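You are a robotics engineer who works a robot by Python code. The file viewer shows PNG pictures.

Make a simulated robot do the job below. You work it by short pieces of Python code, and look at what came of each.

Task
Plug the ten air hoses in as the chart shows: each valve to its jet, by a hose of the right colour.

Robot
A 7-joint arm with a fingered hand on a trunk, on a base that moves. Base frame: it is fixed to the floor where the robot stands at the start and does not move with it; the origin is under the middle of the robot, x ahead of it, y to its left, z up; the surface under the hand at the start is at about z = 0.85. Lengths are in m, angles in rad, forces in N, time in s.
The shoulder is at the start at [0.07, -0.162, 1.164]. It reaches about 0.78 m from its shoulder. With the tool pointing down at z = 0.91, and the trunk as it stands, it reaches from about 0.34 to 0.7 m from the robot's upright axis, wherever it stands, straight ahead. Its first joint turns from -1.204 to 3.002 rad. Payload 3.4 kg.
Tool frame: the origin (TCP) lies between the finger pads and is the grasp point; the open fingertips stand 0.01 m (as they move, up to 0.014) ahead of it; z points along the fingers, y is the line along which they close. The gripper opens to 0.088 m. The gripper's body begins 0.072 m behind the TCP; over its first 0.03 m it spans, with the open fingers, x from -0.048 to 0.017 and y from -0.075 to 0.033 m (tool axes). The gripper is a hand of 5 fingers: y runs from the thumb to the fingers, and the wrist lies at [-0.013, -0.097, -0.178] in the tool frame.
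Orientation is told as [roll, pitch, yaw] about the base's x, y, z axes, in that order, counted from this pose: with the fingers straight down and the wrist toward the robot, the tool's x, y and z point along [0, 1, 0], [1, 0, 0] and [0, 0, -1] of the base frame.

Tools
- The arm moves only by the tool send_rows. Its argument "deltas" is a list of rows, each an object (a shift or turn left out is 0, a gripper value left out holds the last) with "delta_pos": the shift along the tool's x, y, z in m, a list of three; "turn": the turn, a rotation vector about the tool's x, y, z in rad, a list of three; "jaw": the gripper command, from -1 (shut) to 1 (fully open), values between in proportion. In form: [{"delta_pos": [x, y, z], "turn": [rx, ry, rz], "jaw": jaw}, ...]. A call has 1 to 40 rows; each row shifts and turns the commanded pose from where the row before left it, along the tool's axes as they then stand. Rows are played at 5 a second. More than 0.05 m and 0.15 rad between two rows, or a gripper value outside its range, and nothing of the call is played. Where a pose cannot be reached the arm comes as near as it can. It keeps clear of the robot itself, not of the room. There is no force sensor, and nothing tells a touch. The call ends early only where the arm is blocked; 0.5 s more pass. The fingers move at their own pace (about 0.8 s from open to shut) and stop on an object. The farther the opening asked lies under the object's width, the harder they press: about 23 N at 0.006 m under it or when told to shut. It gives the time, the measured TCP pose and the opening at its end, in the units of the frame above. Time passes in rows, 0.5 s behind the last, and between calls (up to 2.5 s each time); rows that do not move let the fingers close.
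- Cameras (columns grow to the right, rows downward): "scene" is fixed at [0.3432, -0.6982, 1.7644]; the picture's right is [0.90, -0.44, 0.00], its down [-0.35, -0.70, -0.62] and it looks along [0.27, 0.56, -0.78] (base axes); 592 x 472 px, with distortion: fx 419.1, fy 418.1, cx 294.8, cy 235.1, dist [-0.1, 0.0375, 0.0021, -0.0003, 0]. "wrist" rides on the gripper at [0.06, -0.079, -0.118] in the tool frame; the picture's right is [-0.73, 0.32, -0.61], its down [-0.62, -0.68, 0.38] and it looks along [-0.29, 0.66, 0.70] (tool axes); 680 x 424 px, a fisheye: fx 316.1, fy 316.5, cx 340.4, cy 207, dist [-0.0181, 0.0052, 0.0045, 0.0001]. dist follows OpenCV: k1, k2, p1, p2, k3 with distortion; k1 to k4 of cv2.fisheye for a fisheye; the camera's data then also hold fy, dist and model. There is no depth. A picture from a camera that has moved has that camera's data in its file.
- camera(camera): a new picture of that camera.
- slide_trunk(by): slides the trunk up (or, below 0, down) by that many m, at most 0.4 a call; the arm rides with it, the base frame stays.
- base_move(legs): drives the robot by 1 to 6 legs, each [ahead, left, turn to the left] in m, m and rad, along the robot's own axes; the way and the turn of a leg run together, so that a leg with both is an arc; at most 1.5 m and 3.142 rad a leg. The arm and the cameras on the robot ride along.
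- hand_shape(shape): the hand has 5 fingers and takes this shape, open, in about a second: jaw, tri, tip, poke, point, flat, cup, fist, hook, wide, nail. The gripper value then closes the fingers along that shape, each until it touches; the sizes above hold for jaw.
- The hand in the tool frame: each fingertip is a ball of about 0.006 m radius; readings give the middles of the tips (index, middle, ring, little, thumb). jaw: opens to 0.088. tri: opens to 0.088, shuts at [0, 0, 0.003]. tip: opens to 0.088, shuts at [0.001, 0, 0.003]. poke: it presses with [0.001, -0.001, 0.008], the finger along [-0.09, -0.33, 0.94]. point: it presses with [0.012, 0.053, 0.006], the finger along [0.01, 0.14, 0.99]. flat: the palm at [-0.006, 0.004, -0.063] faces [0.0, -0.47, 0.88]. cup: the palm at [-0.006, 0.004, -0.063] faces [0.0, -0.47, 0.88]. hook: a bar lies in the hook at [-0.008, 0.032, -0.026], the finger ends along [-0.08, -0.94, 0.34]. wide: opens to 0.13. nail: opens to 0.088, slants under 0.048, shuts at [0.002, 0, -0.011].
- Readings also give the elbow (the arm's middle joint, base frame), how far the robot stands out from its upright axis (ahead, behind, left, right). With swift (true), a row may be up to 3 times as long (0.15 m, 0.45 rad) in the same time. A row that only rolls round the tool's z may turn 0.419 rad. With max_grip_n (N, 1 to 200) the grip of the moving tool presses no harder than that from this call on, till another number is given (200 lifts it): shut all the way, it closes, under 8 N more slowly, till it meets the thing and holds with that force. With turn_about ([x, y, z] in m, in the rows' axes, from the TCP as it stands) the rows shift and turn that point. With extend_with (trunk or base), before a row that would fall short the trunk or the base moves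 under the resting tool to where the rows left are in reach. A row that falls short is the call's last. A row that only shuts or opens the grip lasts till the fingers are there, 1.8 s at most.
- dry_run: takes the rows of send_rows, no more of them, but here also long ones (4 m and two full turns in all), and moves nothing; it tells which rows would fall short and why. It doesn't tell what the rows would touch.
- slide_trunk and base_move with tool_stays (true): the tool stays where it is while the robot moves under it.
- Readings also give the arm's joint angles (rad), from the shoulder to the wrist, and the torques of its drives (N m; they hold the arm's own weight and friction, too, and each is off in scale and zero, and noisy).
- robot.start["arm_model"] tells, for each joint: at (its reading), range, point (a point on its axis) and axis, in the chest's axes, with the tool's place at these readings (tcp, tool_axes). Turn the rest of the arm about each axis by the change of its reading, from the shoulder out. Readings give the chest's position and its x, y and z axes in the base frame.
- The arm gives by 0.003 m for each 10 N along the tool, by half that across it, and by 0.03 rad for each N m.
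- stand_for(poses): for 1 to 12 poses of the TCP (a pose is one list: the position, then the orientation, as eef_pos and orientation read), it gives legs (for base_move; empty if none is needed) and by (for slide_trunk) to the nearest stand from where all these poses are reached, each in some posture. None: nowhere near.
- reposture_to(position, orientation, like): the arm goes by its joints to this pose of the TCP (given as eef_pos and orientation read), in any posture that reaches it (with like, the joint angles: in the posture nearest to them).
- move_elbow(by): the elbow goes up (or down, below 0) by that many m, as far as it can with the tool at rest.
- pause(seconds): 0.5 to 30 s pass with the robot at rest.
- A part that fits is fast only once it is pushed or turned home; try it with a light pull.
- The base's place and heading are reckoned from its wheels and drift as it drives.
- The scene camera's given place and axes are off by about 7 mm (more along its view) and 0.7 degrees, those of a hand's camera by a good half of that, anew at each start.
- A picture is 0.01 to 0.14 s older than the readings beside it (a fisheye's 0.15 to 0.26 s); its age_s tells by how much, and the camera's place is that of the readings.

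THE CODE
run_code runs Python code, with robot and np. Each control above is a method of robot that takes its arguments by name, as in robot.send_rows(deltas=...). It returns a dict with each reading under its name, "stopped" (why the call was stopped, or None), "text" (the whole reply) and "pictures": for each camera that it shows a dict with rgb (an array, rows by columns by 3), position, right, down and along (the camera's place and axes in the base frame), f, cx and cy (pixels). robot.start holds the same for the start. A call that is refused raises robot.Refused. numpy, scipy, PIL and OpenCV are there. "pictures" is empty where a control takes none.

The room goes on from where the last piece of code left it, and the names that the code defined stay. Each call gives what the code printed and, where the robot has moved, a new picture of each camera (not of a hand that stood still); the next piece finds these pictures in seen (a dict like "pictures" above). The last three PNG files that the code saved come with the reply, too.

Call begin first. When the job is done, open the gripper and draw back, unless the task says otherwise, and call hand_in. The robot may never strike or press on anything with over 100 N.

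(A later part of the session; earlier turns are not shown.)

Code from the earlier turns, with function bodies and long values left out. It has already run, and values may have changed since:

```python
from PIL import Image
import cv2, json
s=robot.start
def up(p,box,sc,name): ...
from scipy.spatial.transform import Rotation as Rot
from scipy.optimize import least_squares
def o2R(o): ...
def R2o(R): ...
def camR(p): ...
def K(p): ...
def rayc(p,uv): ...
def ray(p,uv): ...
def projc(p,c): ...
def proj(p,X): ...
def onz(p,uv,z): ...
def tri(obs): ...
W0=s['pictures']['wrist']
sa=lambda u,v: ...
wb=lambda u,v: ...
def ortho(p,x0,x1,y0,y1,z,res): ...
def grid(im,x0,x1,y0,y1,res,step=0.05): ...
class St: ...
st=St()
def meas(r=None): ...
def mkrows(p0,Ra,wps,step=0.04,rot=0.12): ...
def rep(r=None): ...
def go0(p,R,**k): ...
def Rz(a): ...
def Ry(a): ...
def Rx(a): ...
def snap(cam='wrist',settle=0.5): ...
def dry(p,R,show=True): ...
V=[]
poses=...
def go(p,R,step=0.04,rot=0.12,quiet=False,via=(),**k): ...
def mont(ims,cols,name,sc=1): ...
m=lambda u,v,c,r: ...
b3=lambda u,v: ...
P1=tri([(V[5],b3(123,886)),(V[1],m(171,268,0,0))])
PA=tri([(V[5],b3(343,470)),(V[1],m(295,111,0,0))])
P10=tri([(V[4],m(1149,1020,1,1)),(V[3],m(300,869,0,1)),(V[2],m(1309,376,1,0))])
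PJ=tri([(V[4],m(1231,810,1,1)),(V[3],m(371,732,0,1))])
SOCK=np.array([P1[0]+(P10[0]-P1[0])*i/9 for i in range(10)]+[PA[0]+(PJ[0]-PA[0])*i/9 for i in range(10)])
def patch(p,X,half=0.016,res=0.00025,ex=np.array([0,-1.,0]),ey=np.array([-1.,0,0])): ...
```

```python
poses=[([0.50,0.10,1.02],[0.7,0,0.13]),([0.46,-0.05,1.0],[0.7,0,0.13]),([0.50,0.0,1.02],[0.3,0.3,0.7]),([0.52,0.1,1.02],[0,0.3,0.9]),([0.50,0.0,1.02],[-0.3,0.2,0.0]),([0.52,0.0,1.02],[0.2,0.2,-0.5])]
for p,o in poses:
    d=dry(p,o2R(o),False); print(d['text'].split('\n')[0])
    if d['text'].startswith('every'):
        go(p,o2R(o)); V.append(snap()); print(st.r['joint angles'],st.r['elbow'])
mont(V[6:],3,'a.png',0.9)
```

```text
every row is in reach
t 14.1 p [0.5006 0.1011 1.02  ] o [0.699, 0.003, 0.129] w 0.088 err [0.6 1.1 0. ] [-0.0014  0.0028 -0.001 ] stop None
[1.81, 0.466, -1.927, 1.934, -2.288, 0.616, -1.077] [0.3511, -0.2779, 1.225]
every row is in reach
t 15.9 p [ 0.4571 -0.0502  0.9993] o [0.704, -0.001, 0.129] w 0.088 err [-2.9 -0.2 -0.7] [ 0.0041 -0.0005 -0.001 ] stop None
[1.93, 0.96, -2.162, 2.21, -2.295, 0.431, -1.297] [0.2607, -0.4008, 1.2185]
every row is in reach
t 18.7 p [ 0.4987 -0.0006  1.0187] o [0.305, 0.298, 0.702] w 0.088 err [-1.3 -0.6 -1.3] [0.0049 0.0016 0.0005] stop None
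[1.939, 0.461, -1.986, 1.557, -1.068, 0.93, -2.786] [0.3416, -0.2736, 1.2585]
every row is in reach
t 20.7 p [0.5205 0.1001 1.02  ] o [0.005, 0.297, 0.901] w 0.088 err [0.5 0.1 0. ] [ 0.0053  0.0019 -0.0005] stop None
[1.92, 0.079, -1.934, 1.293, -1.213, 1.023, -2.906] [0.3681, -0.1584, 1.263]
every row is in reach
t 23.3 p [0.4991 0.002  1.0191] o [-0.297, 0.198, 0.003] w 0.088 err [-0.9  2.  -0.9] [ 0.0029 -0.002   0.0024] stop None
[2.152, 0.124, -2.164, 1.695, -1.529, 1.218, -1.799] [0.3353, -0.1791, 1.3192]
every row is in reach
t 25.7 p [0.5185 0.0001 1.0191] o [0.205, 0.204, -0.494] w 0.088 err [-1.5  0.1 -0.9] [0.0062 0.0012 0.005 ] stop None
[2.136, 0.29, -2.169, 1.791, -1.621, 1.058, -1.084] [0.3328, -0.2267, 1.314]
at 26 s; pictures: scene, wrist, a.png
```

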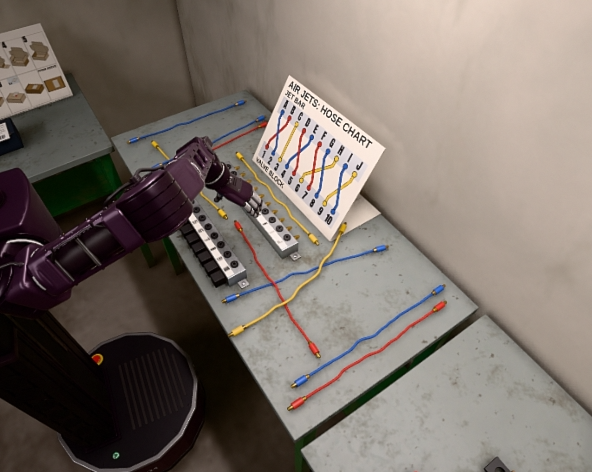

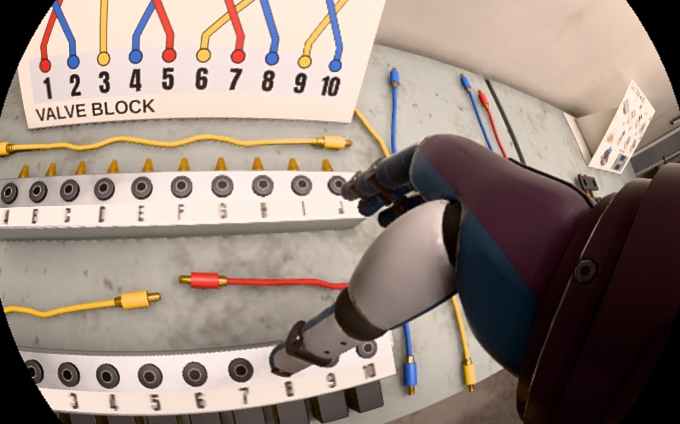

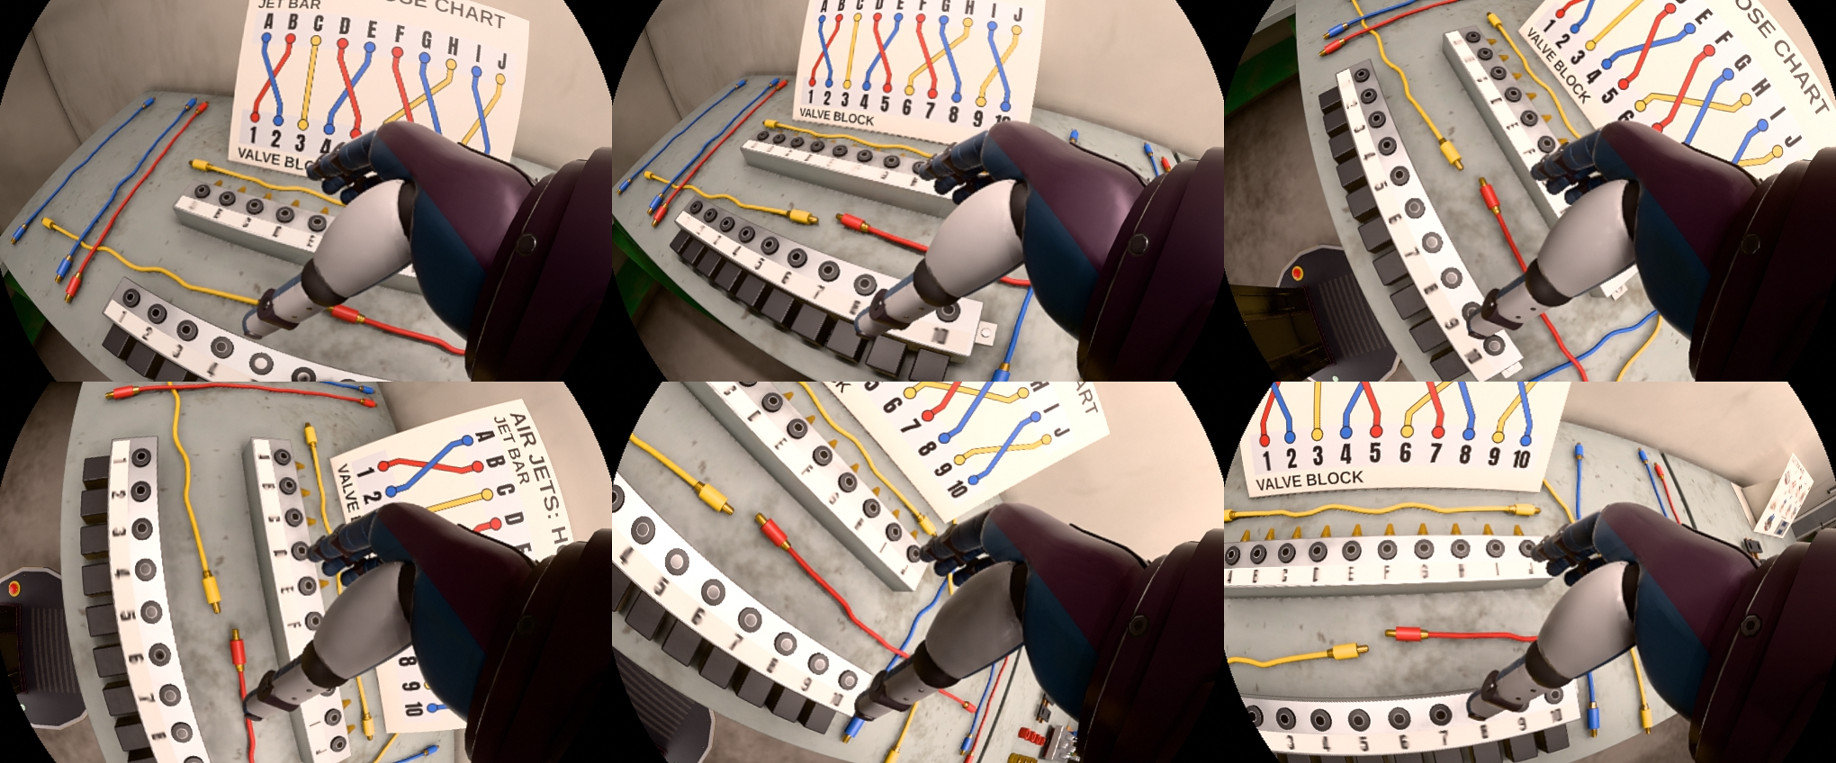

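```python
def tmpl(res=0.00025):
    n=int(0.0068/res);g=np.arange(-n,n+1)*res;A,B=np.meshgrid(g,g);r=np.hypot(A,B)
    T=np.where(r<0.0037,0.1,np.where(r<0.0048,0.75,0.45)).astype(np.float32)
    return cv2.GaussianBlur(T,(0,0),0.0005/res),(r<0.0068).astype(np.float32)
TT,TM=tmpl()
def findsock(p,X,search=0.005):
    res=0.00025
    im=patch(p,X,half=0.0068+search,res=res).astype(np.float32).mean(2)
    c=cv2.matchTemplate(im,TT,cv2.TM_CCOEFF_NORMED,mask=TM); c=np.nan_to_num(c,nan=-1,posinf=-1,neginf=-1)
    i,j=np.unravel_index(c.argmax(),c.shape)
    if i in(0,c.shape[0]-1) or j in(0,c.shape[1]-1): return None,0,None
    di=0.5*(c[i-1,j]-c[i+1,j])/(c[i-1,j]-2*c[i,j]+c[i+1,j]);dj=0.5*(c[i,j-1]-c[i,j+1])/(c[i,j-1]-2*c[i,j]+c[i,j+1])
    n=(c.shape[0]-1)/2
    Y=X+(j+dj-n)*res*np.array([0,-1.,0])+(i+di-n)*res*np.array([-1.,0,0])
    return proj(p,Y)[0],c[i,j],Y
for v in V:
    v['pos0']=v['position'].copy(); v['R0']=camR(v).copy()
    print(v['tR'].T@(v['position']-v['tp']), Rot.from_matrix(v['tR'].T@camR(v)).as_rotvec())
obs=[]
for k,v in enumerate(V):
    for i in range(20):
        d=SOCK[i]-v['position'];d/=np.linalg.norm(d)
        if -d[2]<0.68: continue
        uv,c,Y=findsock(v,SOCK[i])
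        if c>0.78: obs.append((k,i,uv,c))
print(len(obs),np.bincount([o[0] for o in obs]))
def socks(x):
    a=x[0];u=np.array([np.sin(a),-np.cos(a),0]);a2=x[7];u2=np.array([np.sin(a2),-np.cos(a2),0])
    return np.array([[x[1],x[2],x[5]]+u*x[6]*i for i in range(10)]+[[x[3],x[4],x[5]]+u2*x[6]*i for i in range(10)])
def orth(R): 
    U,_,Vt=np.linalg.svd(R);return U@Vt
def res1(x,pv=True):
    S=socks(x[:8]);out=[]
    cams=[]
    for k,v in enumerate(V):
        Rc=orth(v['R0']);dv=x[14+6*k:20+6*k]
        cams.append((v['pos0']+Rc@x[8:11]+dv[:3],Rot.from_rotvec(dv[3:]).as_matrix()@Rc@Rot.from_rotvec(x[11:14]).as_matrix()))
    for k,i,uv,c in obs:
        t,Rc=cams[k];out+=list((projc(V[k],(S[i]-t)@Rc)[0]-uv)/0.25)
    dv=x[14:].reshape(-1,6)
    return np.r_[out,dv[:,:3].ravel()/0.0004,dv[:,3:].ravel()/0.0015,x[8:11]/0.004,x[11:14]/0.008]
x0=np.r_[0.13,SOCK[0,:2],SOCK[10,:2],0.894,0.038,0.13,np.zeros(6+6*len(V))]
f=least_squares(res1,x0,loss='soft_l1',x_scale=0.001);x=f.x
print(x[:14]);print(x[14:].reshape(-1,6)*1000);print(np.sqrt(np.mean(f.fun[:2*len(obs)]**2))*0.25)
print(np.sqrt(np.diag(np.linalg.inv(f.jac.T@f.jac)))[:14]*1000)
```

```text
[ 0.0611 -0.0804 -0.1173] [-0.6863  0.7964  2.3755]
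[ 0.0589 -0.0807 -0.1179] [-0.6869  0.7949  2.3763]
[ 0.0589 -0.0796 -0.1165] [-0.6893  0.7988  2.3737]
[ 0.0589 -0.0794 -0.1164] [-0.6879  0.7987  2.3769]
[ 0.0595 -0.0818 -0.116 ] [-0.6861  0.7971  2.3765]
[ 0.0585 -0.0804 -0.116 ] [-0.6871  0.7988  2.3756]
[ 0.0571 -0.0797 -0.1175] [-0.6863  0.796   2.3766]
[ 0.058  -0.0799 -0.1184] [-0.6874  0.7979  2.3757]
[ 0.0592 -0.0783 -0.117 ] [-0.6878  0.7945  2.3749]
[ 0.0617 -0.0798 -0.1157] [-0.6881  0.7935  2.3746]
[ 0.058  -0.0804 -0.1171] [-0.6833  0.7935  2.3776]
[ 0.0603 -0.0798 -0.1176] [-0.6878  0.7939  2.375 ]
110 [ 9  5  9  6 12 15  8  5 10 11  7 13]
[ 0.1395  0.4185  0.2586  0.5768  0.2811  0.8931  0.038   0.1402  0.0021  0.0025  0.004  -0.0015 -0.0009 -0.0035]
[[ 0.2555 -0.4457 -0.0283 -1.1582 -0.9192 -1.7628]
 [ 0.1022  0.3935  0.1321  0.5917 -0.534   0.0599]
 [-0.2278 -0.1299 -0.151  -0.6246  0.9633  0.3733]
 [-0.7231  0.0233  0.0561  0.4993  2.1704  1.1508]
 [ 0.4618  0.311   0.0167  0.5094 -1.5998  0.1265]
 [-0.0843 -0.1156  0.1889 -0.1243  0.4226  0.6217]
 [-0.5582  0.1771  0.2152  1.6291  1.1398  0.4789]
 [ 0.0845  0.1485 -0.1091 -0.289  -0.2491  0.0533]
 [ 0.0804 -0.3172  0.1071 -0.2171 -0.2183 -1.137 ]
 [ 0.1725  0.0938  0.0867 -0.1199 -0.9289 -0.4778]
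 [ 0.0593  0.148  -0.1745  0.0294  0.1163  1.4245]
 [-0.0399 -0.4525 -0.4966 -0.1531 -0.2287 -0.2216]]
0.07897097104684678
[2.0877 0.6933 0.6495 0.7973 0.6682 0.6724 0.0749 2.1681 0.5313 0.5984 0.7961 1.3953 1.2273 1.876 ]
at 26 s; pictures: none, as the robot has not moved
```

```python
cmdposes=[([0.40,0.15,1.12],[0,0,0]),([0.42,0.15,1.0],[0,0,0]),([0.42,-0.02,1.0],[0,0,0]),([0.42,-0.15,1.03],[0.3,0,0]),([0.55,-0.12,1.03],[0.3,0.2,0]),([0.55,0.05,1.03],[0.3,0.2,0])]+poses
for v,(p,o) in zip(V,cmdposes): v['cp']=np.array(p);v['cR']=o2R(o)
tc0=np.mean([v['tR'].T@(v['pos0']-v['tp']) for v in V],0); Rc0=orth(np.mean([v['tR'].T@v['R0'] for v in V],0))
print(tc0,Rc0, W0['position']-np.array(s['eef_pos']))
for v in V:
    tRc=orth(v['R0'])@Rc0.T; tpc=v['pos0']-tRc@tc0
    print('meas-cmd',(v['tp']-v['cp'])*1000,Rot.from_matrix(v['tR']@v['cR'].T).as_rotvec()*1000,'cam-cmd',(tpc-v['cp'])*1000,Rot.from_matrix(tRc@v['cR'].T).as_rotvec()*1000)
def BA(mode,sp=0.0004,sr=0.0015):
    def res(x):
        S=socks(x[:8]);out=[];cams=[]
        for k,v in enumerate(V):
            if mode=='cam': t,Rc=v['pos0'],orth(v['R0'])
            elif mode=='meas': t,Rc=v['tp']+v['tR']@tc0,v['tR']@Rc0
            else: t,Rc=v['cp']+v['cR']@tc0,v['cR']@Rc0
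            dv=x[14+6*k:20+6*k]
            cams.append((t+Rc@x[8:11]+dv[:3],Rot.from_rotvec(dv[3:]).as_matrix()@Rc@Rot.from_rotvec(x[11:14]).as_matrix()))
        for k,i,uv,c in obs:
            t,Rc=cams[k];out+=list((projc(V[k],(S[i]-t)@Rc)[0]-uv)/0.1)
        dv=x[14:].reshape(-1,6)
        return np.r_[out,dv[:,:3].ravel()/sp,dv[:,3:].ravel()/sr,x[8:11]/0.004,x[11:14]/0.008]
    f=least_squares(res,x0,x_scale=0.001);x=f.x
    dv=x[14:].reshape(-1,6)
    print(mode,f.cost,x[:14],dv.std(0)*1000)
    return x
for md in('cam','meas','cmd'): BA(md)
```

```text
[ 0.0592 -0.08   -0.1169] [[-0.7261 -0.6233 -0.2903]
 [ 0.3225 -0.6816  0.6568]
 [-0.6072  0.3833  0.6959]] [-0.0794  0.0593  0.118 ]
meas-cmd [-0.1 -0.4 -0.6] [0.999  2.0005 0.999 ] cam-cmd [-0.4324  1.5947 -0.2907] [1.4112 2.0022 1.476 ]
meas-cmd [ 1.2  0.3 -0.3] [0.999  2.0005 0.999 ] cam-cmd [ 0.4076 -0.0243  0.5602] [0.9461 2.9617 0.6688]
meas-cmd [-0.7  2.2  2.1] [ 4.0015  2.998  -1.006 ] cam-cmd [0.0425 1.7875 1.9639] [ 2.5462  0.4803 -0.2744]
meas-cmd [ 0.   0.4 -0.9] [ 1.0125 -4.9975  5.0025] cam-cmd [ 0.7146  0.267  -1.4303] [ 1.635 -6.471  2.993]
meas-cmd [ 2.8 -1.3 -0.1] [0.9783 3.0005 0.7999] cam-cmd [ 0.9718 -0.5894 -0.5204] [2.0027 2.6713 0.1824]
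meas-cmd [0.9 2.1 0.4] [0.9783 3.0005 0.7999] cam-cmd [ 0.5841  1.7346 -0.5307] [1.4974 1.1716 0.1094]
meas-cmd [ 0.9  0.8 -0.3] [-1.6373  4.829  -0.9975] cam-cmd [ 1.3911 -1.0236 -1.2255] [-0.9693  5.4589 -1.1755]
meas-cmd [-2.5 -0.3 -0.7] [ 1.8554  1.248  -3.001 ] cam-cmd [-2.049  -2.1336 -0.3188] [ 2.2017  0.4069 -4.0134]
meas-cmd [-1.6  0.1 -0.2] [4.9414 1.5534 0.5272] cam-cmd [-0.32    1.0401 -0.6278] [3.6683 1.5565 1.6274]
meas-cmd [0.5 0.3 0. ] [ 9.4528  2.2721 -0.3412] cam-cmd [-1.5756  1.5533 -1.2424] [7.2443 2.0368 0.7998]
meas-cmd [-1.   1.8 -0.6] [ 3.9222 -0.9941  2.2073] cam-cmd [-1.7102  0.8991 -0.3993] [5.9466 1.8258 0.9838]
meas-cmd [-1.4  0.1 -1.1] [ 4.7824 -1.462   3.0042] cam-cmd [-0.8045  0.7419 -0.3   ] [4.2891 0.2815 3.9515]
cam 72.97447171230648 [ 0.1396  0.4188  0.2586  0.577   0.2811  0.8931  0.038   0.1401  0.0022  0.0023  0.0042 -0.0016 -0.001  -0.0034] [0.3609 0.3907 0.2727 0.6918 1.065  0.988 ]
meas 83.3276058875927 [ 0.1379  0.4201  0.2593  0.5788  0.2815  0.8951  0.038   0.1385  0.0032  0.0005  0.0027 -0.0025  0.0003 -0.002 ] [0.4359 0.4498 0.3678 1.3734 0.951  0.9037]
cmd 118.91521143765857 [ 0.1379  0.42    0.2583  0.5785  0.2805  0.8956  0.038   0.1384  0.0037  0.0011  0.0025 -0.0009 -0.002  -0.0009] [0.616  0.4816 0.548  1.5425 1.5097 1.8159]
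at 26 s; pictures: none, as the robot has not moved
```

```python
xc=BA('cam'); xm=BA('meas')
SOCK=(socks(xc[:8])+socks(xm[:8]))/2
dT=(xc[8:11]+xm[8:11])/2; dR=Rot.from_rotvec((xc[11:14]+xm[11:14])/2).as_matrix()
TC=tc0+Rc0@dT; RC=Rc0@dR
print(TC,RC)
def fix(p):
    # fuse both pose sources, apply mount correction
    if 'pos0' not in p: p['pos0']=p['position'].copy();p['R0']=camR(p).copy()
    Ra=orth(p['R0'])@Rc0.T; pa=p['pos0']-Ra@tc0
    if 'tp' in p:
        Ra=orth(Ra+p['tR']);pa=(pa+p['tp'])/2
    p['fp'],p['fR']=pa,Ra
    Rc=Ra@RC;p['position']=pa+Ra@TC;p['right'],p['down'],p['along']=Rc.T
    return p
for v in V: fix(v)
_snap=snap
def snap(cam='wrist',settle=0.5):
    p=_snap(cam,settle)
    return fix(p) if cam=='wrist' else p
def jaw(w,**k):
    j=float(np.clip(w/0.044-1,-1,1)); st.r=robot.send_rows(deltas=[{'jaw':j}],**k); st.jaw=j
    return st.r['grip_width']
go([0.55,-0.2,1.15],o2R([-0.6,0,0]))
ims=[];ims2=[]
for sh in ['jaw','tri','tip','nail']:
    st.r=robot.hand_shape(shape=sh)
    for w in (0.04,0.016):
        jaw(w); p=snap(); print(sh,st.r['grip_width'],st.r['fingertips'])
    ims.append(p['rgb'][100:380,230:560]); q=snap('scene',0); u=proj(q,st.p)[0].astype(int)
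    ims2.append(cv2.resize(q['rgb'][u[1]-50:u[1]+40,u[0]-70:u[0]+40],None,fx=4,fy=4,interpolation=cv2.INTER_CUBIC))
mont(ims,2,'a.png',2);mont(ims2,2,'b.png',1.3)
```

```text
cam 72.97447171230648 [ 0.1396  0.4188  0.2586  0.577   0.2811  0.8931  0.038   0.1401  0.0022  0.0023  0.0042 -0.0016 -0.001  -0.0034] [0.3609 0.3907 0.2727 0.6918 1.065  0.988 ]
meas 83.3276058875927 [ 0.1379  0.4201  0.2593  0.5788  0.2815  0.8951  0.038   0.1385  0.0032  0.0005  0.0027 -0.0025  0.0003 -0.002 ] [0.4359 0.4498 0.3678 1.3734 0.951  0.9037]
[ 0.0553 -0.0778 -0.1157] [[-0.7245 -0.6246 -0.2913]
 [ 0.3246 -0.6821  0.6553]
 [-0.608   0.3802  0.697 ]]
t 28.4 p [ 0.5494 -0.1994  1.1491] o [-0.6, 0.001, -0.002] w 0.088 err [-0.6  0.6 -0.9] [ 0.     0.001 -0.002] stop None
jaw 0.0389 [[0.0049, 0.025, 0.0042], [-0.0089, 0.0265, 0.0029], [-0.0227, 0.0278, 0.0], [-0.0355, 0.0277, -0.01], [-0.0005, -0.027, 0.0026]]
jaw 0.0155 [[0.0047, 0.0142, 0.0026], [-0.0091, 0.0144, 0.0031], [-0.0224, 0.0145, 0.0006], [-0.0361, 0.0175, -0.0099], [0.0004, -0.0148, 0.0024]]
tri 0.0395 [[0.0072, 0.0256, 0.0039], [-0.0078, 0.0254, 0.0034], [-0.0214, -0.0065, -0.0455], [-0.031, -0.0071, -0.0525], [-0.0001, -0.0267, 0.0016]]
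tri 0.0151 [[0.0077, 0.0129, 0.0038], [-0.007, 0.0134, 0.0029], [-0.0214, -0.0065, -0.0455], [-0.0309, -0.0072, -0.0515], [-0.0001, -0.0146, 0.0021]]
tip 0.0398 [[0.0001, 0.0258, 0.0032], [-0.0068, -0.003, -0.0389], [-0.0214, -0.0065, -0.0455], [-0.0291, -0.0072, -0.0517], [-0.0004, -0.0272, 0.0036]]
tip 0.017 [[-0.0001, 0.0146, 0.0028], [-0.007, -0.0033, -0.0411], [-0.0216, -0.0058, -0.0472], [-0.0309, -0.0069, -0.0519], [0.0002, -0.0138, 0.0023]]
nail 0.0408 [[0.0014, 0.0251, -0.0105], [-0.007, -0.0033, -0.0411], [-0.0216, -0.0058, -0.0472], [-0.0309, -0.0069, -0.0519], [0.0011, -0.0259, -0.0116]]
nail 0.0168 [[0.0025, 0.0143, -0.0105], [-0.0071, -0.0031, -0.0389], [-0.021, -0.0061, -0.0459], [-0.0309, -0.0069, -0.0519], [0.0018, -0.0156, -0.0119]]
at 48 s; pictures: scene, wrist, a.png, b.png
```

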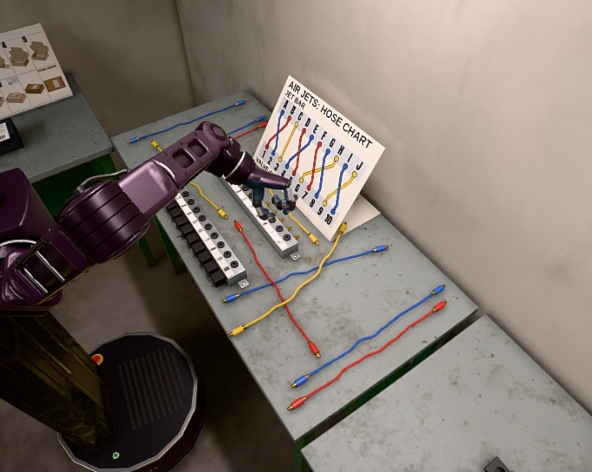

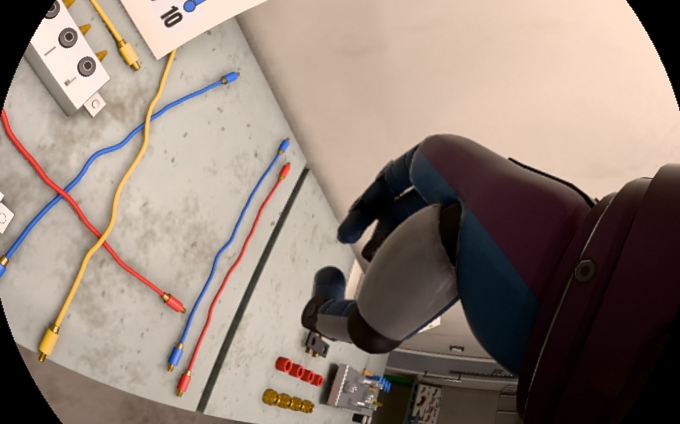

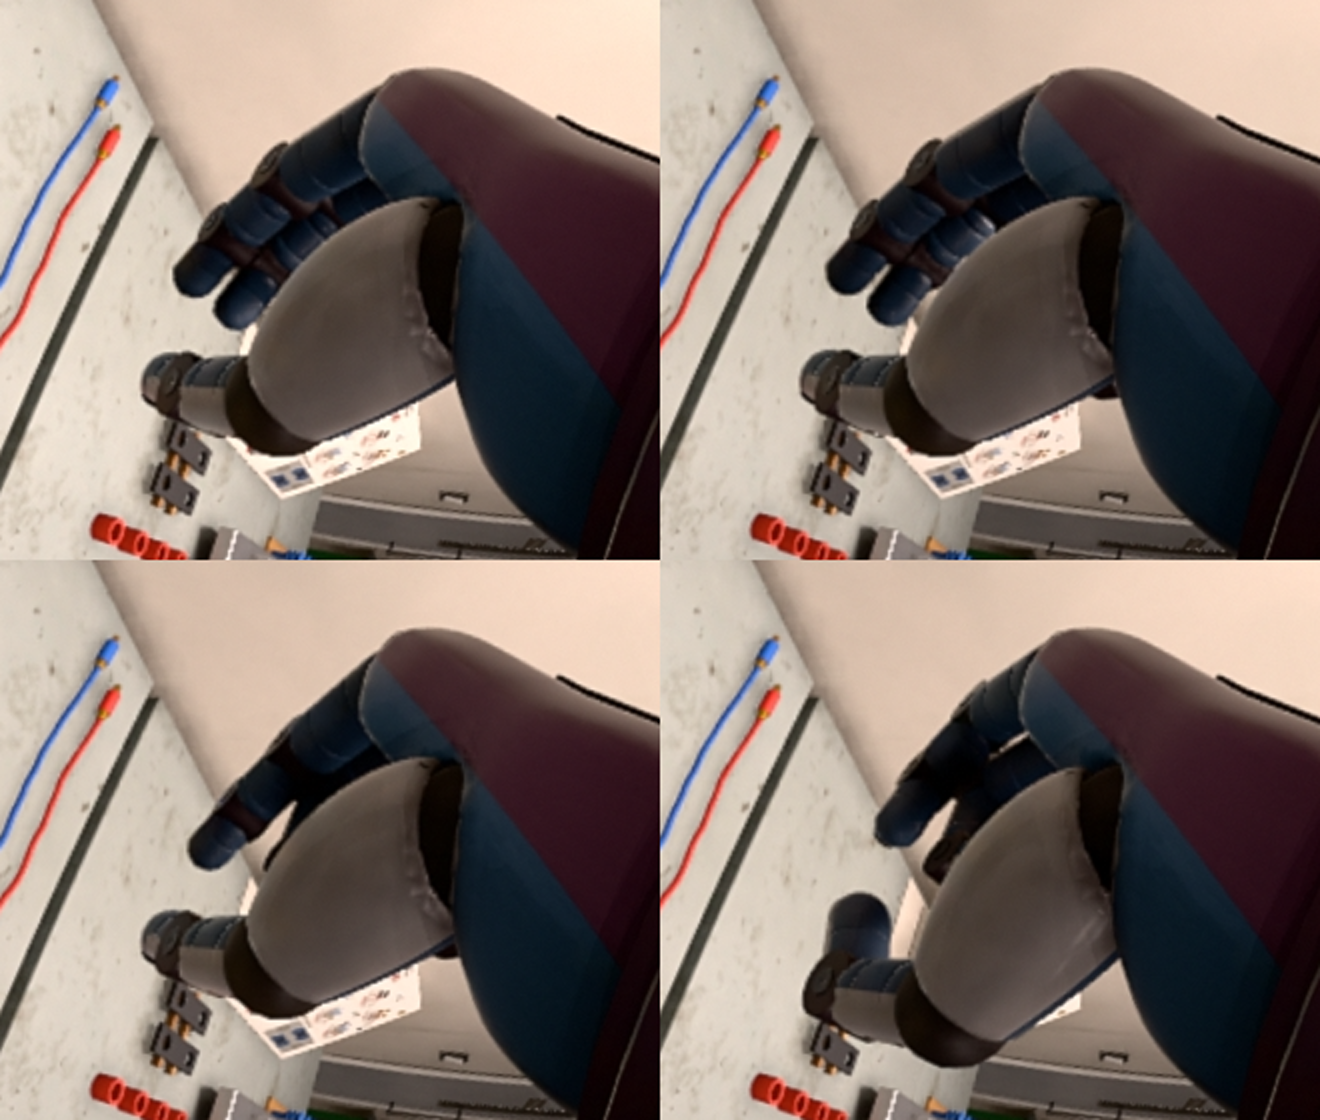

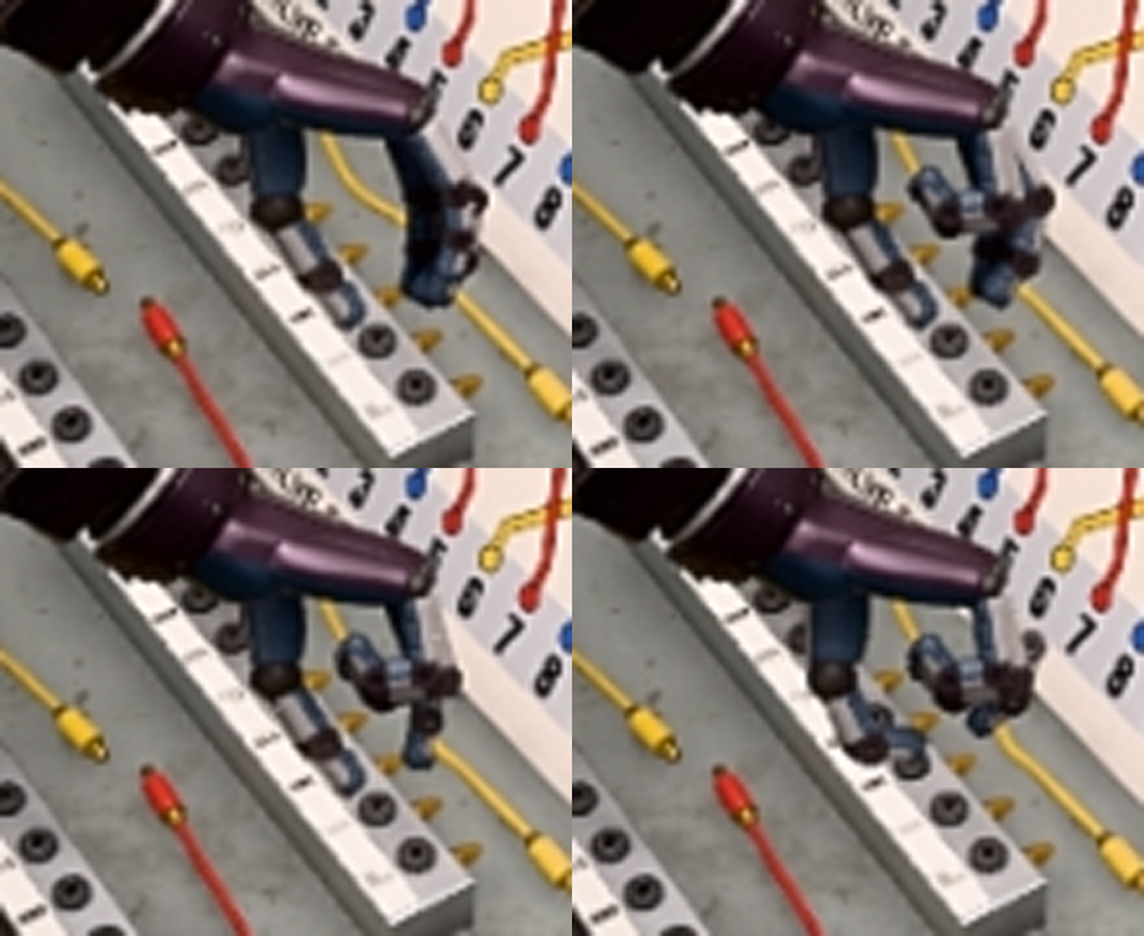

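```python
AM=s['arm_model'];AQ=np.array(AM['at']);AP=np.array(AM['point']);AX=np.array(AM['axis']);AX/=np.linalg.norm(AX,axis=1)[:,None];QR=np.array(AM['range'])
ATCP=np.array(AM['tcp']);ATR=orth(np.array(AM['tool_axes']).T)
def rodr(a,t):
    Kx=np.array([[0,-a[2],a[1]],[a[2],0,-a[0]],[-a[1],a[0],0]]);return np.eye(3)+np.sin(t)*Kx+(1-np.cos(t))*Kx@Kx
def fk(q):
    R=np.eye(3);t=np.zeros(3);P=[];A=[]
    for i in range(7):
        P.append(R@AP[i]+t);A.append(R@AX[i])
        Ri=rodr(AX[i],q[i]-AQ[i]);t=t+R@(AP[i]-Ri@AP[i]);R=R@Ri
    return R@ATCP+t,R@ATR,np.array(P),np.array(A)
def chest(r=None):
    r=r or st.r
    return np.array(r['chest position']),orth(np.array(r['chest axes']).T)
for v in V[::2]:
    p,R,_,_=fk(v['r']['joint angles']);c,C=chest(v['r'])
    print((c+C@p-v['tp'])*1000,Rot.from_matrix(C@R@v['tR'].T).as_rotvec(),c)
st.r=robot.hand_shape(shape='tip'); jaw(0.05)
U=[]
for p,o in [([0.56,-0.38,0.92],[0,0,0]),([0.56,-0.40,0.91],[0.5,0,0]),([0.55,-0.38,0.92],[-0.6,0,0]),([0.54,-0.38,0.92],[0,0.2,-0.8])]:
    d=dry(p,o2R(o),False); print(d['text'].split('\n')[0])
    if d['text'].startswith('every'):
        go(p,o2R(o)); U.append(snap()); print(st.r['joint angles'],st.r['elbow'])
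    else: print(d['text'])
mont(U,2,'a.png',1.3)
```

```text
[-0.5589  0.2833 -0.7778] [-0.0002 -0.0002 -0.0016] [ 0.0007 -0.0016  1.162 ]
[-0.1406 -1.2442 -0.2716] [-0.0041 -0.002  -0.0001] [ 0.0005 -0.0014  1.1649]
[-2.6292  1.6178  0.8211] [ 0.001  -0.0017  0.0002] [ 0.0003 -0.0027  1.1637]
[-1.0839  0.7536  0.5162] [ 0.0008 -0.0008  0.0001] [ 0.0011 -0.0007  1.1649]
[0.0782 1.1028 0.9929] [-0.0013 -0.0011  0.0015] [ 0.001  -0.0012  1.1647]
[-0.0618 -0.9511  0.1117] [ 0.0005  0.0025 -0.0012] [ 0.0022 -0.0005  1.1629]
every row is in reach
t 52.7 p [ 0.5596 -0.3803  0.9185] o [0.005, 0.003, 0.002] w 0.0495 err [-0.4 -0.3 -1.5] [0.005 0.003 0.002] stop None
[1.787, 1.152, -2.121, 1.485, -1.733, 0.625, -2.676] [0.2196, -0.4335, 1.184]
would fall short: row 1 (row 1: joint 7 at its end (1 is at the shoulder); short by 0.013 m and 0.297 rad; another posture of the arm reaches the last pose; with extend_with the robot looks for a place from which the rows are in reach)
would fall short: row 1 (row 1: joint 7 at its end (1 is at the shoulder); short by 0.013 m and 0.297 rad; another posture of the arm reaches the last pose; with extend_with the robot looks for a place from which the rows are in reach)
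fingertips at the last pose, as now bent (base frame): [[0.591, -0.398, 0.906], [0.557, -0.425, 0.941], [0.554, -0.44, 0.939], [0.553, -0.452, 0.939], [0.528, -0.399, 0.907]]
every row is in reach
t 54.7 p [ 0.5493 -0.3793  0.9191] o [-0.599, -0.002, 0.002] w 0.0495 err [-0.7  0.7 -0.9] [ 0.001 -0.002  0.002] stop None
[1.772, 1.03, -2.168, 1.745, -2.489, 1.105, -2.232] [0.2476, -0.4131, 1.1824]
every row is in reach
t 57.4 p [ 0.5389 -0.3792  0.9179] o [0.003, 0.201, -0.801] w 0.0495 err [-1.1  0.8 -2.1] [ 0.0028 -0.0014 -0.0016] stop None
[1.712, 1.058, -1.963, 1.496, -1.932, 1.176, -1.782] [0.2438, -0.4171, 1.1795]
at 58 s; pictures: scene, wrist, a.png
```

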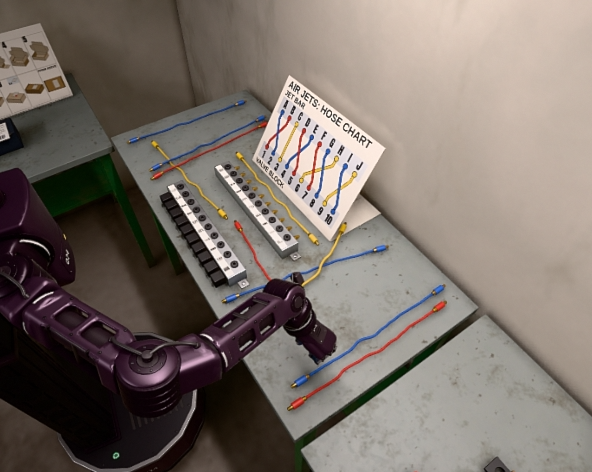

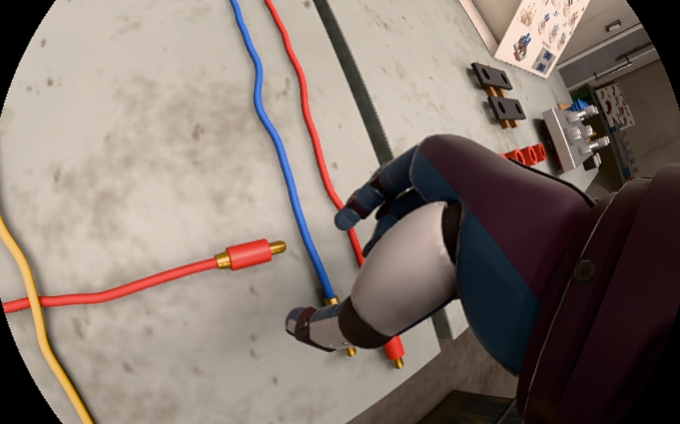

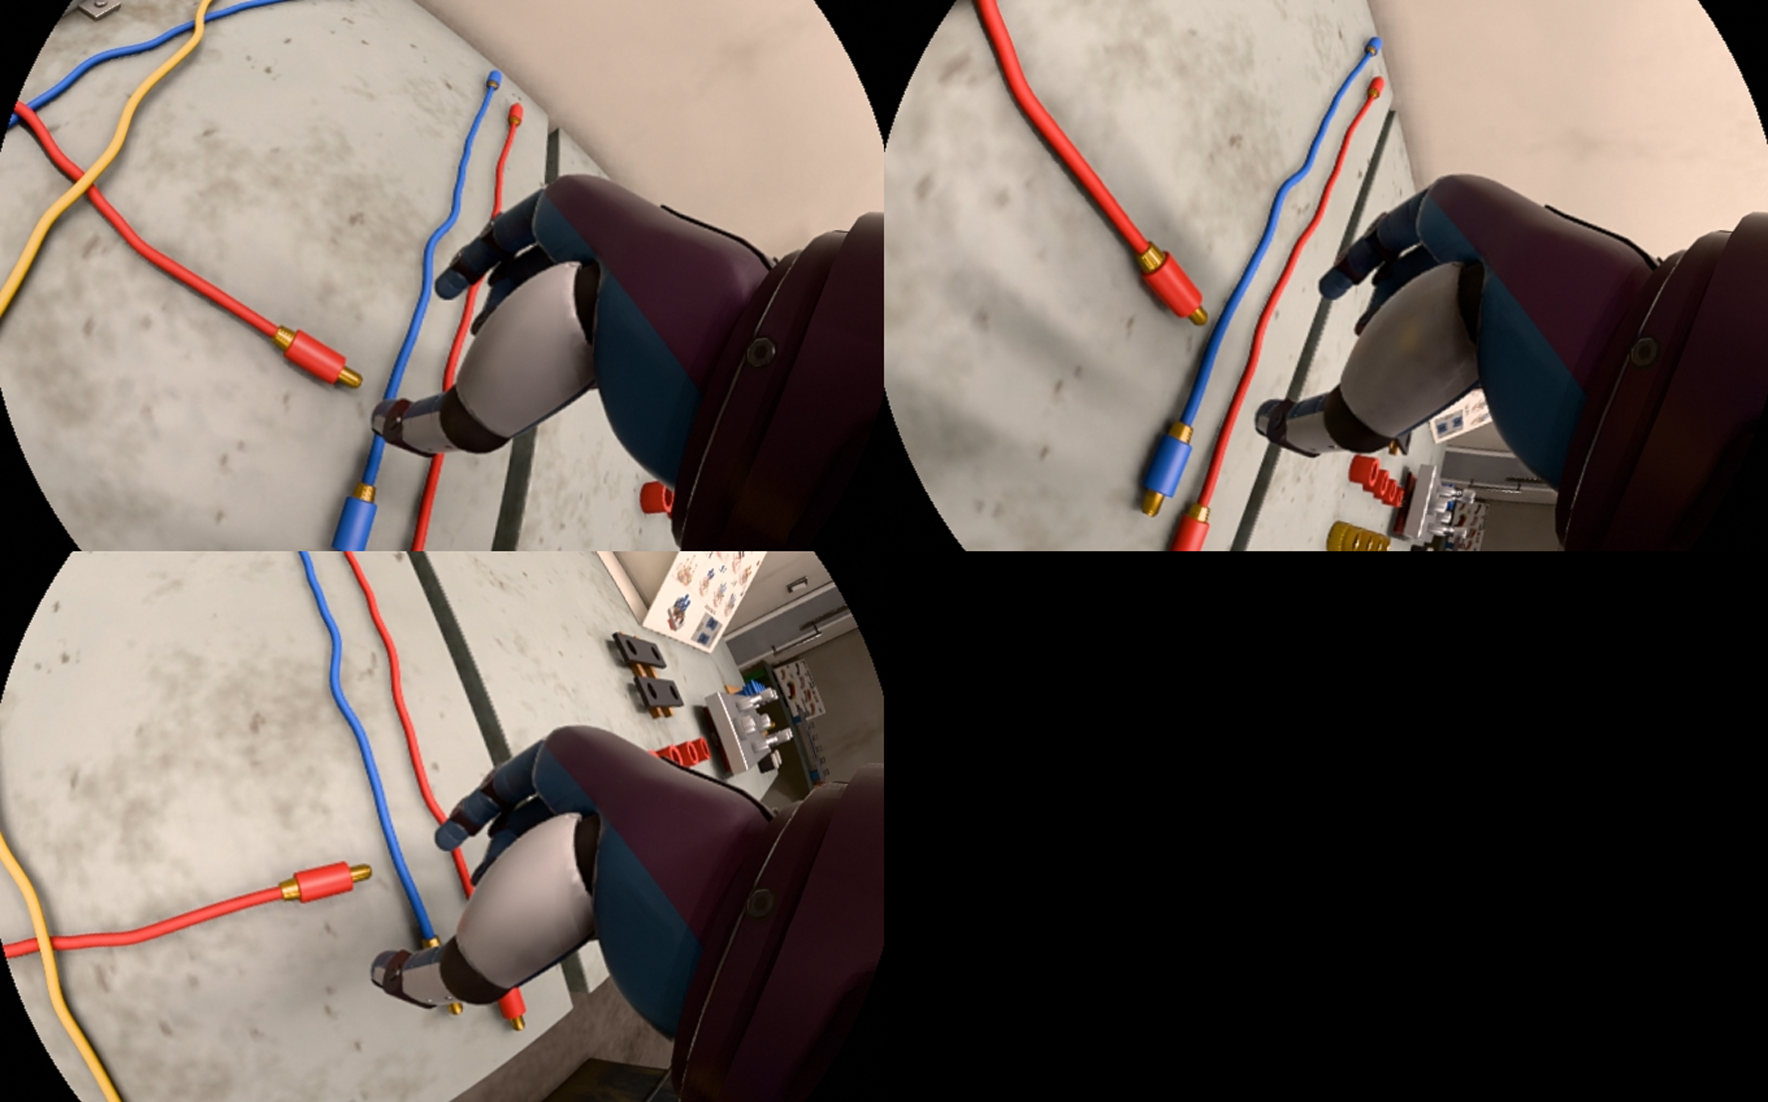

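```python
T=tri([(U[0],m(360,383,0,0)),(U[1],m(1203,320,1,0)),(U[2],m(370,871,0,1))]);print(T)
Bk=tri([(U[0],m(279,335,0,0)),(U[1],m(1147,254,1,0)),(U[2],m(283,892,0,1))]);print(Bk)
a=T[0]-Bk[0];print(np.linalg.norm(a),a/np.linalg.norm(a));a/=np.linalg.norm(a)
ims=[]
for u in U:
    c=(T[0]+Bk[0])/2;e=np.cross(a,c-u['position']);e/=np.linalg.norm(e)
    im=patch(u,c,half=0.04,res=0.0001,ex=a,ey=e)[250:550].copy()
    for k in range(0,801,50): cv2.line(im,(k,0),(k,15),(0,0,0),1)
    for k in range(0,301,50): cv2.line(im,(0,k),(15,k),(0,0,0),1)
    ims.append(im)
mont(ims,1,'a.png',1.3)
```

```text
(array([ 0.5541, -0.383 ,  0.8604]), [1.165866507780207, 1.3135427369536028, 1.0686731771715747])
(array([ 0.5505, -0.3392,  0.8583]), [0.9933171832671206, 0.6835391565338772, 1.321539809850308])
0.04391904323531243 [ 0.0821 -0.9954  0.0487]
at 58 s; pictures: a.png
```

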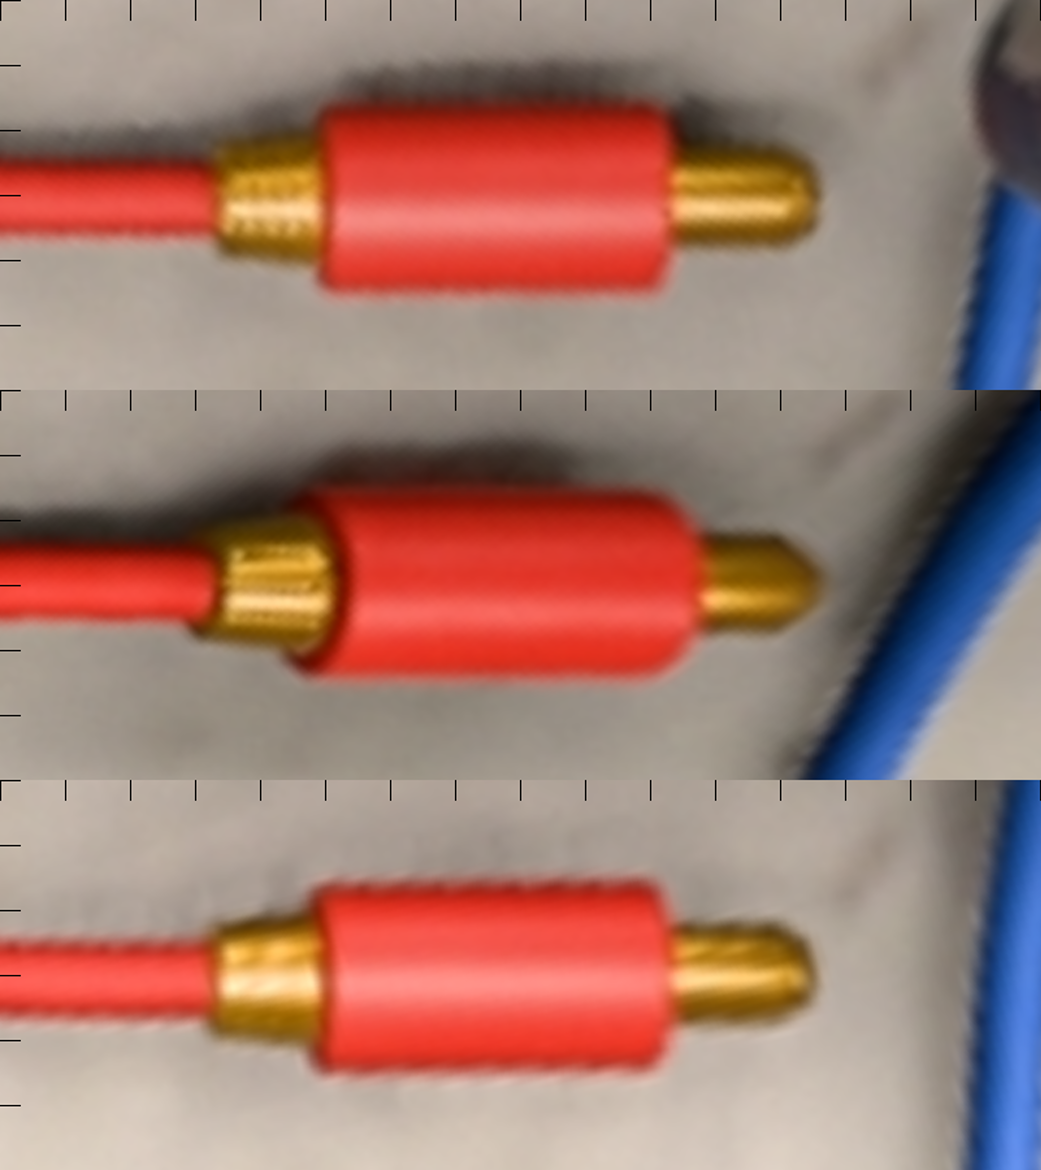

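```python
def ik(p,R,q0,iters=80,w_mid=0.02):
    q=np.array(q0,float);mid=QR.mean(1);rng=(QR[:,1]-QR[:,0])/2
    for it in range(iters):
        t,Rt,P,A=fk(q)
        e=np.r_[p-t,0.3*Rot.from_matrix(R@Rt.T).as_rotvec()]
        J=np.vstack([np.cross(A,t-P).T,0.3*A.T])
        Ji=J.T@np.linalg.inv(J@J.T+1e-4*np.eye(6))
        g=-((q-mid)/rng)**5*(0.3 if it<iters-15 else 0)
        dq=Ji@e+(np.eye(7)-Ji@J)@g
        dq*=min(1,0.4/(np.abs(dq).max()+1e-9))
        q=np.clip(q+dq,QR[:,0],QR[:,1])
    t,Rt,P,A=fk(q)
    err=np.linalg.norm(p-t)+0.3*np.linalg.norm(Rot.from_matrix(R@Rt.T).as_rotvec())
    return q,err,np.minimum(q-QR[:,0],QR[:,1]-q).min(),P
seeds=[[2.0,0.5,-2.0,1.7,-1.6,0.9,-1.7],[1.5,0.5,-1.2,1.5,-1.5,0.5,0],[1.0,0.6,-0.8,1.5,0,0,0],[1.5,0.6,-1.5,1.5,1.5,-0.8,1.5],[1.5,0.6,-1.5,1.5,-1.5,0.8,2.5],[0.8,0.5,-0.5,1.4,1.5,0.5,-2]]
def iks(p,R,c=None,C=None):
    if c is None: c,C=chest()
    out=[]
    for sd in seeds:
        q,e,mg,P=ik(C.T@(np.array(p)-c),C.T@R,sd,50)
        if e<0.002 and not any(np.abs(q-o[0]).max()<0.5 for o in out): out.append((q,mg,c+P@C.T))
    return sorted(out,key=lambda o:-o[1])
def show(n,p,o,c):
    r=iks(p,o2R(o),np.array(c),np.eye(3))
    print(n,c,'|',' ; '.join('%s m%.2f ez%.2f'%(np.round(q,1),mg,P[3,2]) for q,mg,P in r[:2]))
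for c in ([0,0,1.164],[0,0,1.35],[0,0.3,1.3]):
    show('A jetA',SOCK[10]+[0,0,0.02],[0.785,0,0.14],c)
    show('A jetJ',SOCK[19]+[0,0,0.02],[0.785,0,0.14],c)
    show('A v1',SOCK[0]+[0,0,0.02],[0.785,0,-0.9],c)
    show('A v10',SOCK[9]+[0,0,0.02],[0.785,0,-0.9],c)
    show('B jetA',SOCK[10]+[0,0,0.02],[-1.05,0,0.14],c)
    show('B jetJ',SOCK[19]+[0,0,0.02],[-1.05,0,0.14],c)
    show('B v1',SOCK[0]+[0,0,0.02],[-1.05,0,0.14+0.9],c)
    show('B v10',SOCK[9]+[0,0,0.02],[-1.05,0,0.14+0.9],c)
    show('A pick near',[0.49,-0.42,0.86],[-0.785,0,-1.5],c)
    show('B pick near',[0.49,-0.42,0.86],[0.52,0,1.6],c)
    show('B pick near L',[0.38,0.37,0.86],[0.52,0,1.7],c)
```

```text
A jetA [0, 0, 1.164] | [ 1.3 -0.2 -1.7  0.9 -2.1  0.4 -1.6] m0.23 ez1.09 ; [ 1.1 -0.2 -1.2  0.9  0.8 -0.6  1.2] m0.20 ez1.04
A jetJ [0, 0, 1.164] | [ 1.   0.5 -0.9  1.2  1.5 -0.8  0.4] m0.61 ez1.02 ; [ 1.1  0.6 -1.2  1.2 -1.5  0.7 -2.7] m0.30 ez1.05
A v1 [0, 0, 1.164] | 
A v10 [0, 0, 1.164] | [ 0.  -0.2 -0.2  2.3 -0.4 -1.4  1.1] m0.00 ez0.86 ; [ 0.  -0.2 -0.2  2.3  2.7  1.4 -2. ] m0.00 ez0.86
B jetA [0, 0, 1.164] | 
B jetJ [0, 0, 1.164] | [ 0.7 -0.4 -0.3  1.1 -1.1 -1.4 -0.1] m0.04 ez0.97 ; [ 1.6 -0.2 -2.4  1.1 -2.2  1.4 -2.1] m0.00 ez1.16
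B v1 [0, 0, 1.164] | 
B v10 [0, 0, 1.164] | [ 0.2  0.4 -0.7  2.3 -0.2 -1.3 -0.6] m0.15 ez0.89 ; [ 0.6  0.7 -1.2  2.3 -0.2 -1.4 -0. ] m0.04 ez0.97
A pick near [0, 0, 1.164] | 
B pick near [0, 0, 1.164] | 
B pick near L [0, 0, 1.164] | 
A jetA [0, 0, 1.35] | 
A jetJ [0, 0, 1.35] | 
A v1 [0, 0, 1.35] | 
A v10 [0, 0, 1.35] | [-0.1  0.  -0.3  1.8 -0.5 -0.8  1.7] m0.45 ez1.04 ; [-0.1  0.2 -0.5  1.8  2.6  0.9 -1.2] m0.27 ez1.04
B jetA [0, 0, 1.35] | 
B jetJ [0, 0, 1.35] | 
B v1 [0, 0, 1.35] | 
B v10 [0, 0, 1.35] | [ 0.   0.4 -0.8  1.8 -0.7 -0.7 -0.1] m0.74 ez1.06 ; [ 0.6  0.6 -1.6  1.8  2.5  1.1 -2.6] m0.34 ez1.13
A pick near [0, 0, 1.35] | 
B pick near [0, 0, 1.35] | 
B pick near L [0, 0, 1.35] | 
A jetA [0, 0.3, 1.3] | [ 0.7  0.4 -0.8  1.2  1.3 -0.6  0.3] m0.78 ez1.08 ; [ 1.2  0.5 -2.   1.2  0.4  0.1  2. ] m0.56 ez1.19
A jetJ [0, 0.3, 1.3] | 
A v1 [0, 0.3, 1.3] | [-0.3  0.  -0.4  2.1 -0.6 -1.   1.7] m0.41 ez0.99 ; [-0.2  0.1 -0.5  2.1  2.5  1.1 -1.4] m0.36 ez0.99
A v10 [0, 0.3, 1.3] | [-0.2  1.  -0.2  1.7  0.2 -0.4  2. ] m0.82 ez1.13 ; [-0.1  0.4  0.4  1.7  0.6 -0.8  0.8] m0.66 ez1.02
B jetA [0, 0.3, 1.3] | [ 0.7 -0.4 -0.6  0.7 -1.1 -1.3  0.4] m0.04 ez1.09 ; [ 0.6 -0.4 -0.5  0.7  2.   1.3 -2.7] m0.01 ez1.09
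B jetJ [0, 0.3, 1.3] | [ 0.6  0.3 -0.4  1.  -0.7 -0.9  0.1] m0.55 ez1.06 ; [ 0.9  0.6 -1.4  1.  -0.1 -1.1  0.6] m0.35 ez1.14
B v1 [0, 0.3, 1.3] | [-0.1  0.3 -0.8  2.  -0.7 -0.9 -0.3] m0.49 ez1.00 ; [ 0.5  0.6 -1.6  2.   2.5  1.3 -2.8] m0.12 ez1.06
B v10 [0, 0.3, 1.3] | [-0.2  1.  -0.3  1.7 -0.4 -0.   0.1] m0.85 ez1.13 ; [ 0.5  1.3 -1.3  1.7 -1.3 -0.5  1.4] m0.85 ez1.21
A pick near [0, 0.3, 1.3] | 
B pick near [0, 0.3, 1.3] | 
B pick near L [0, 0.3, 1.3] | [ 1.   0.1 -1.7  0.9 -1.   1.1  2.1] m0.32 ez1.14 ; [ 0.9  0.2 -1.5  0.9  1.9 -1.2 -1. ] m0.22 ez1.12
at 58 s; pictures: none, as the robot has not moved
```

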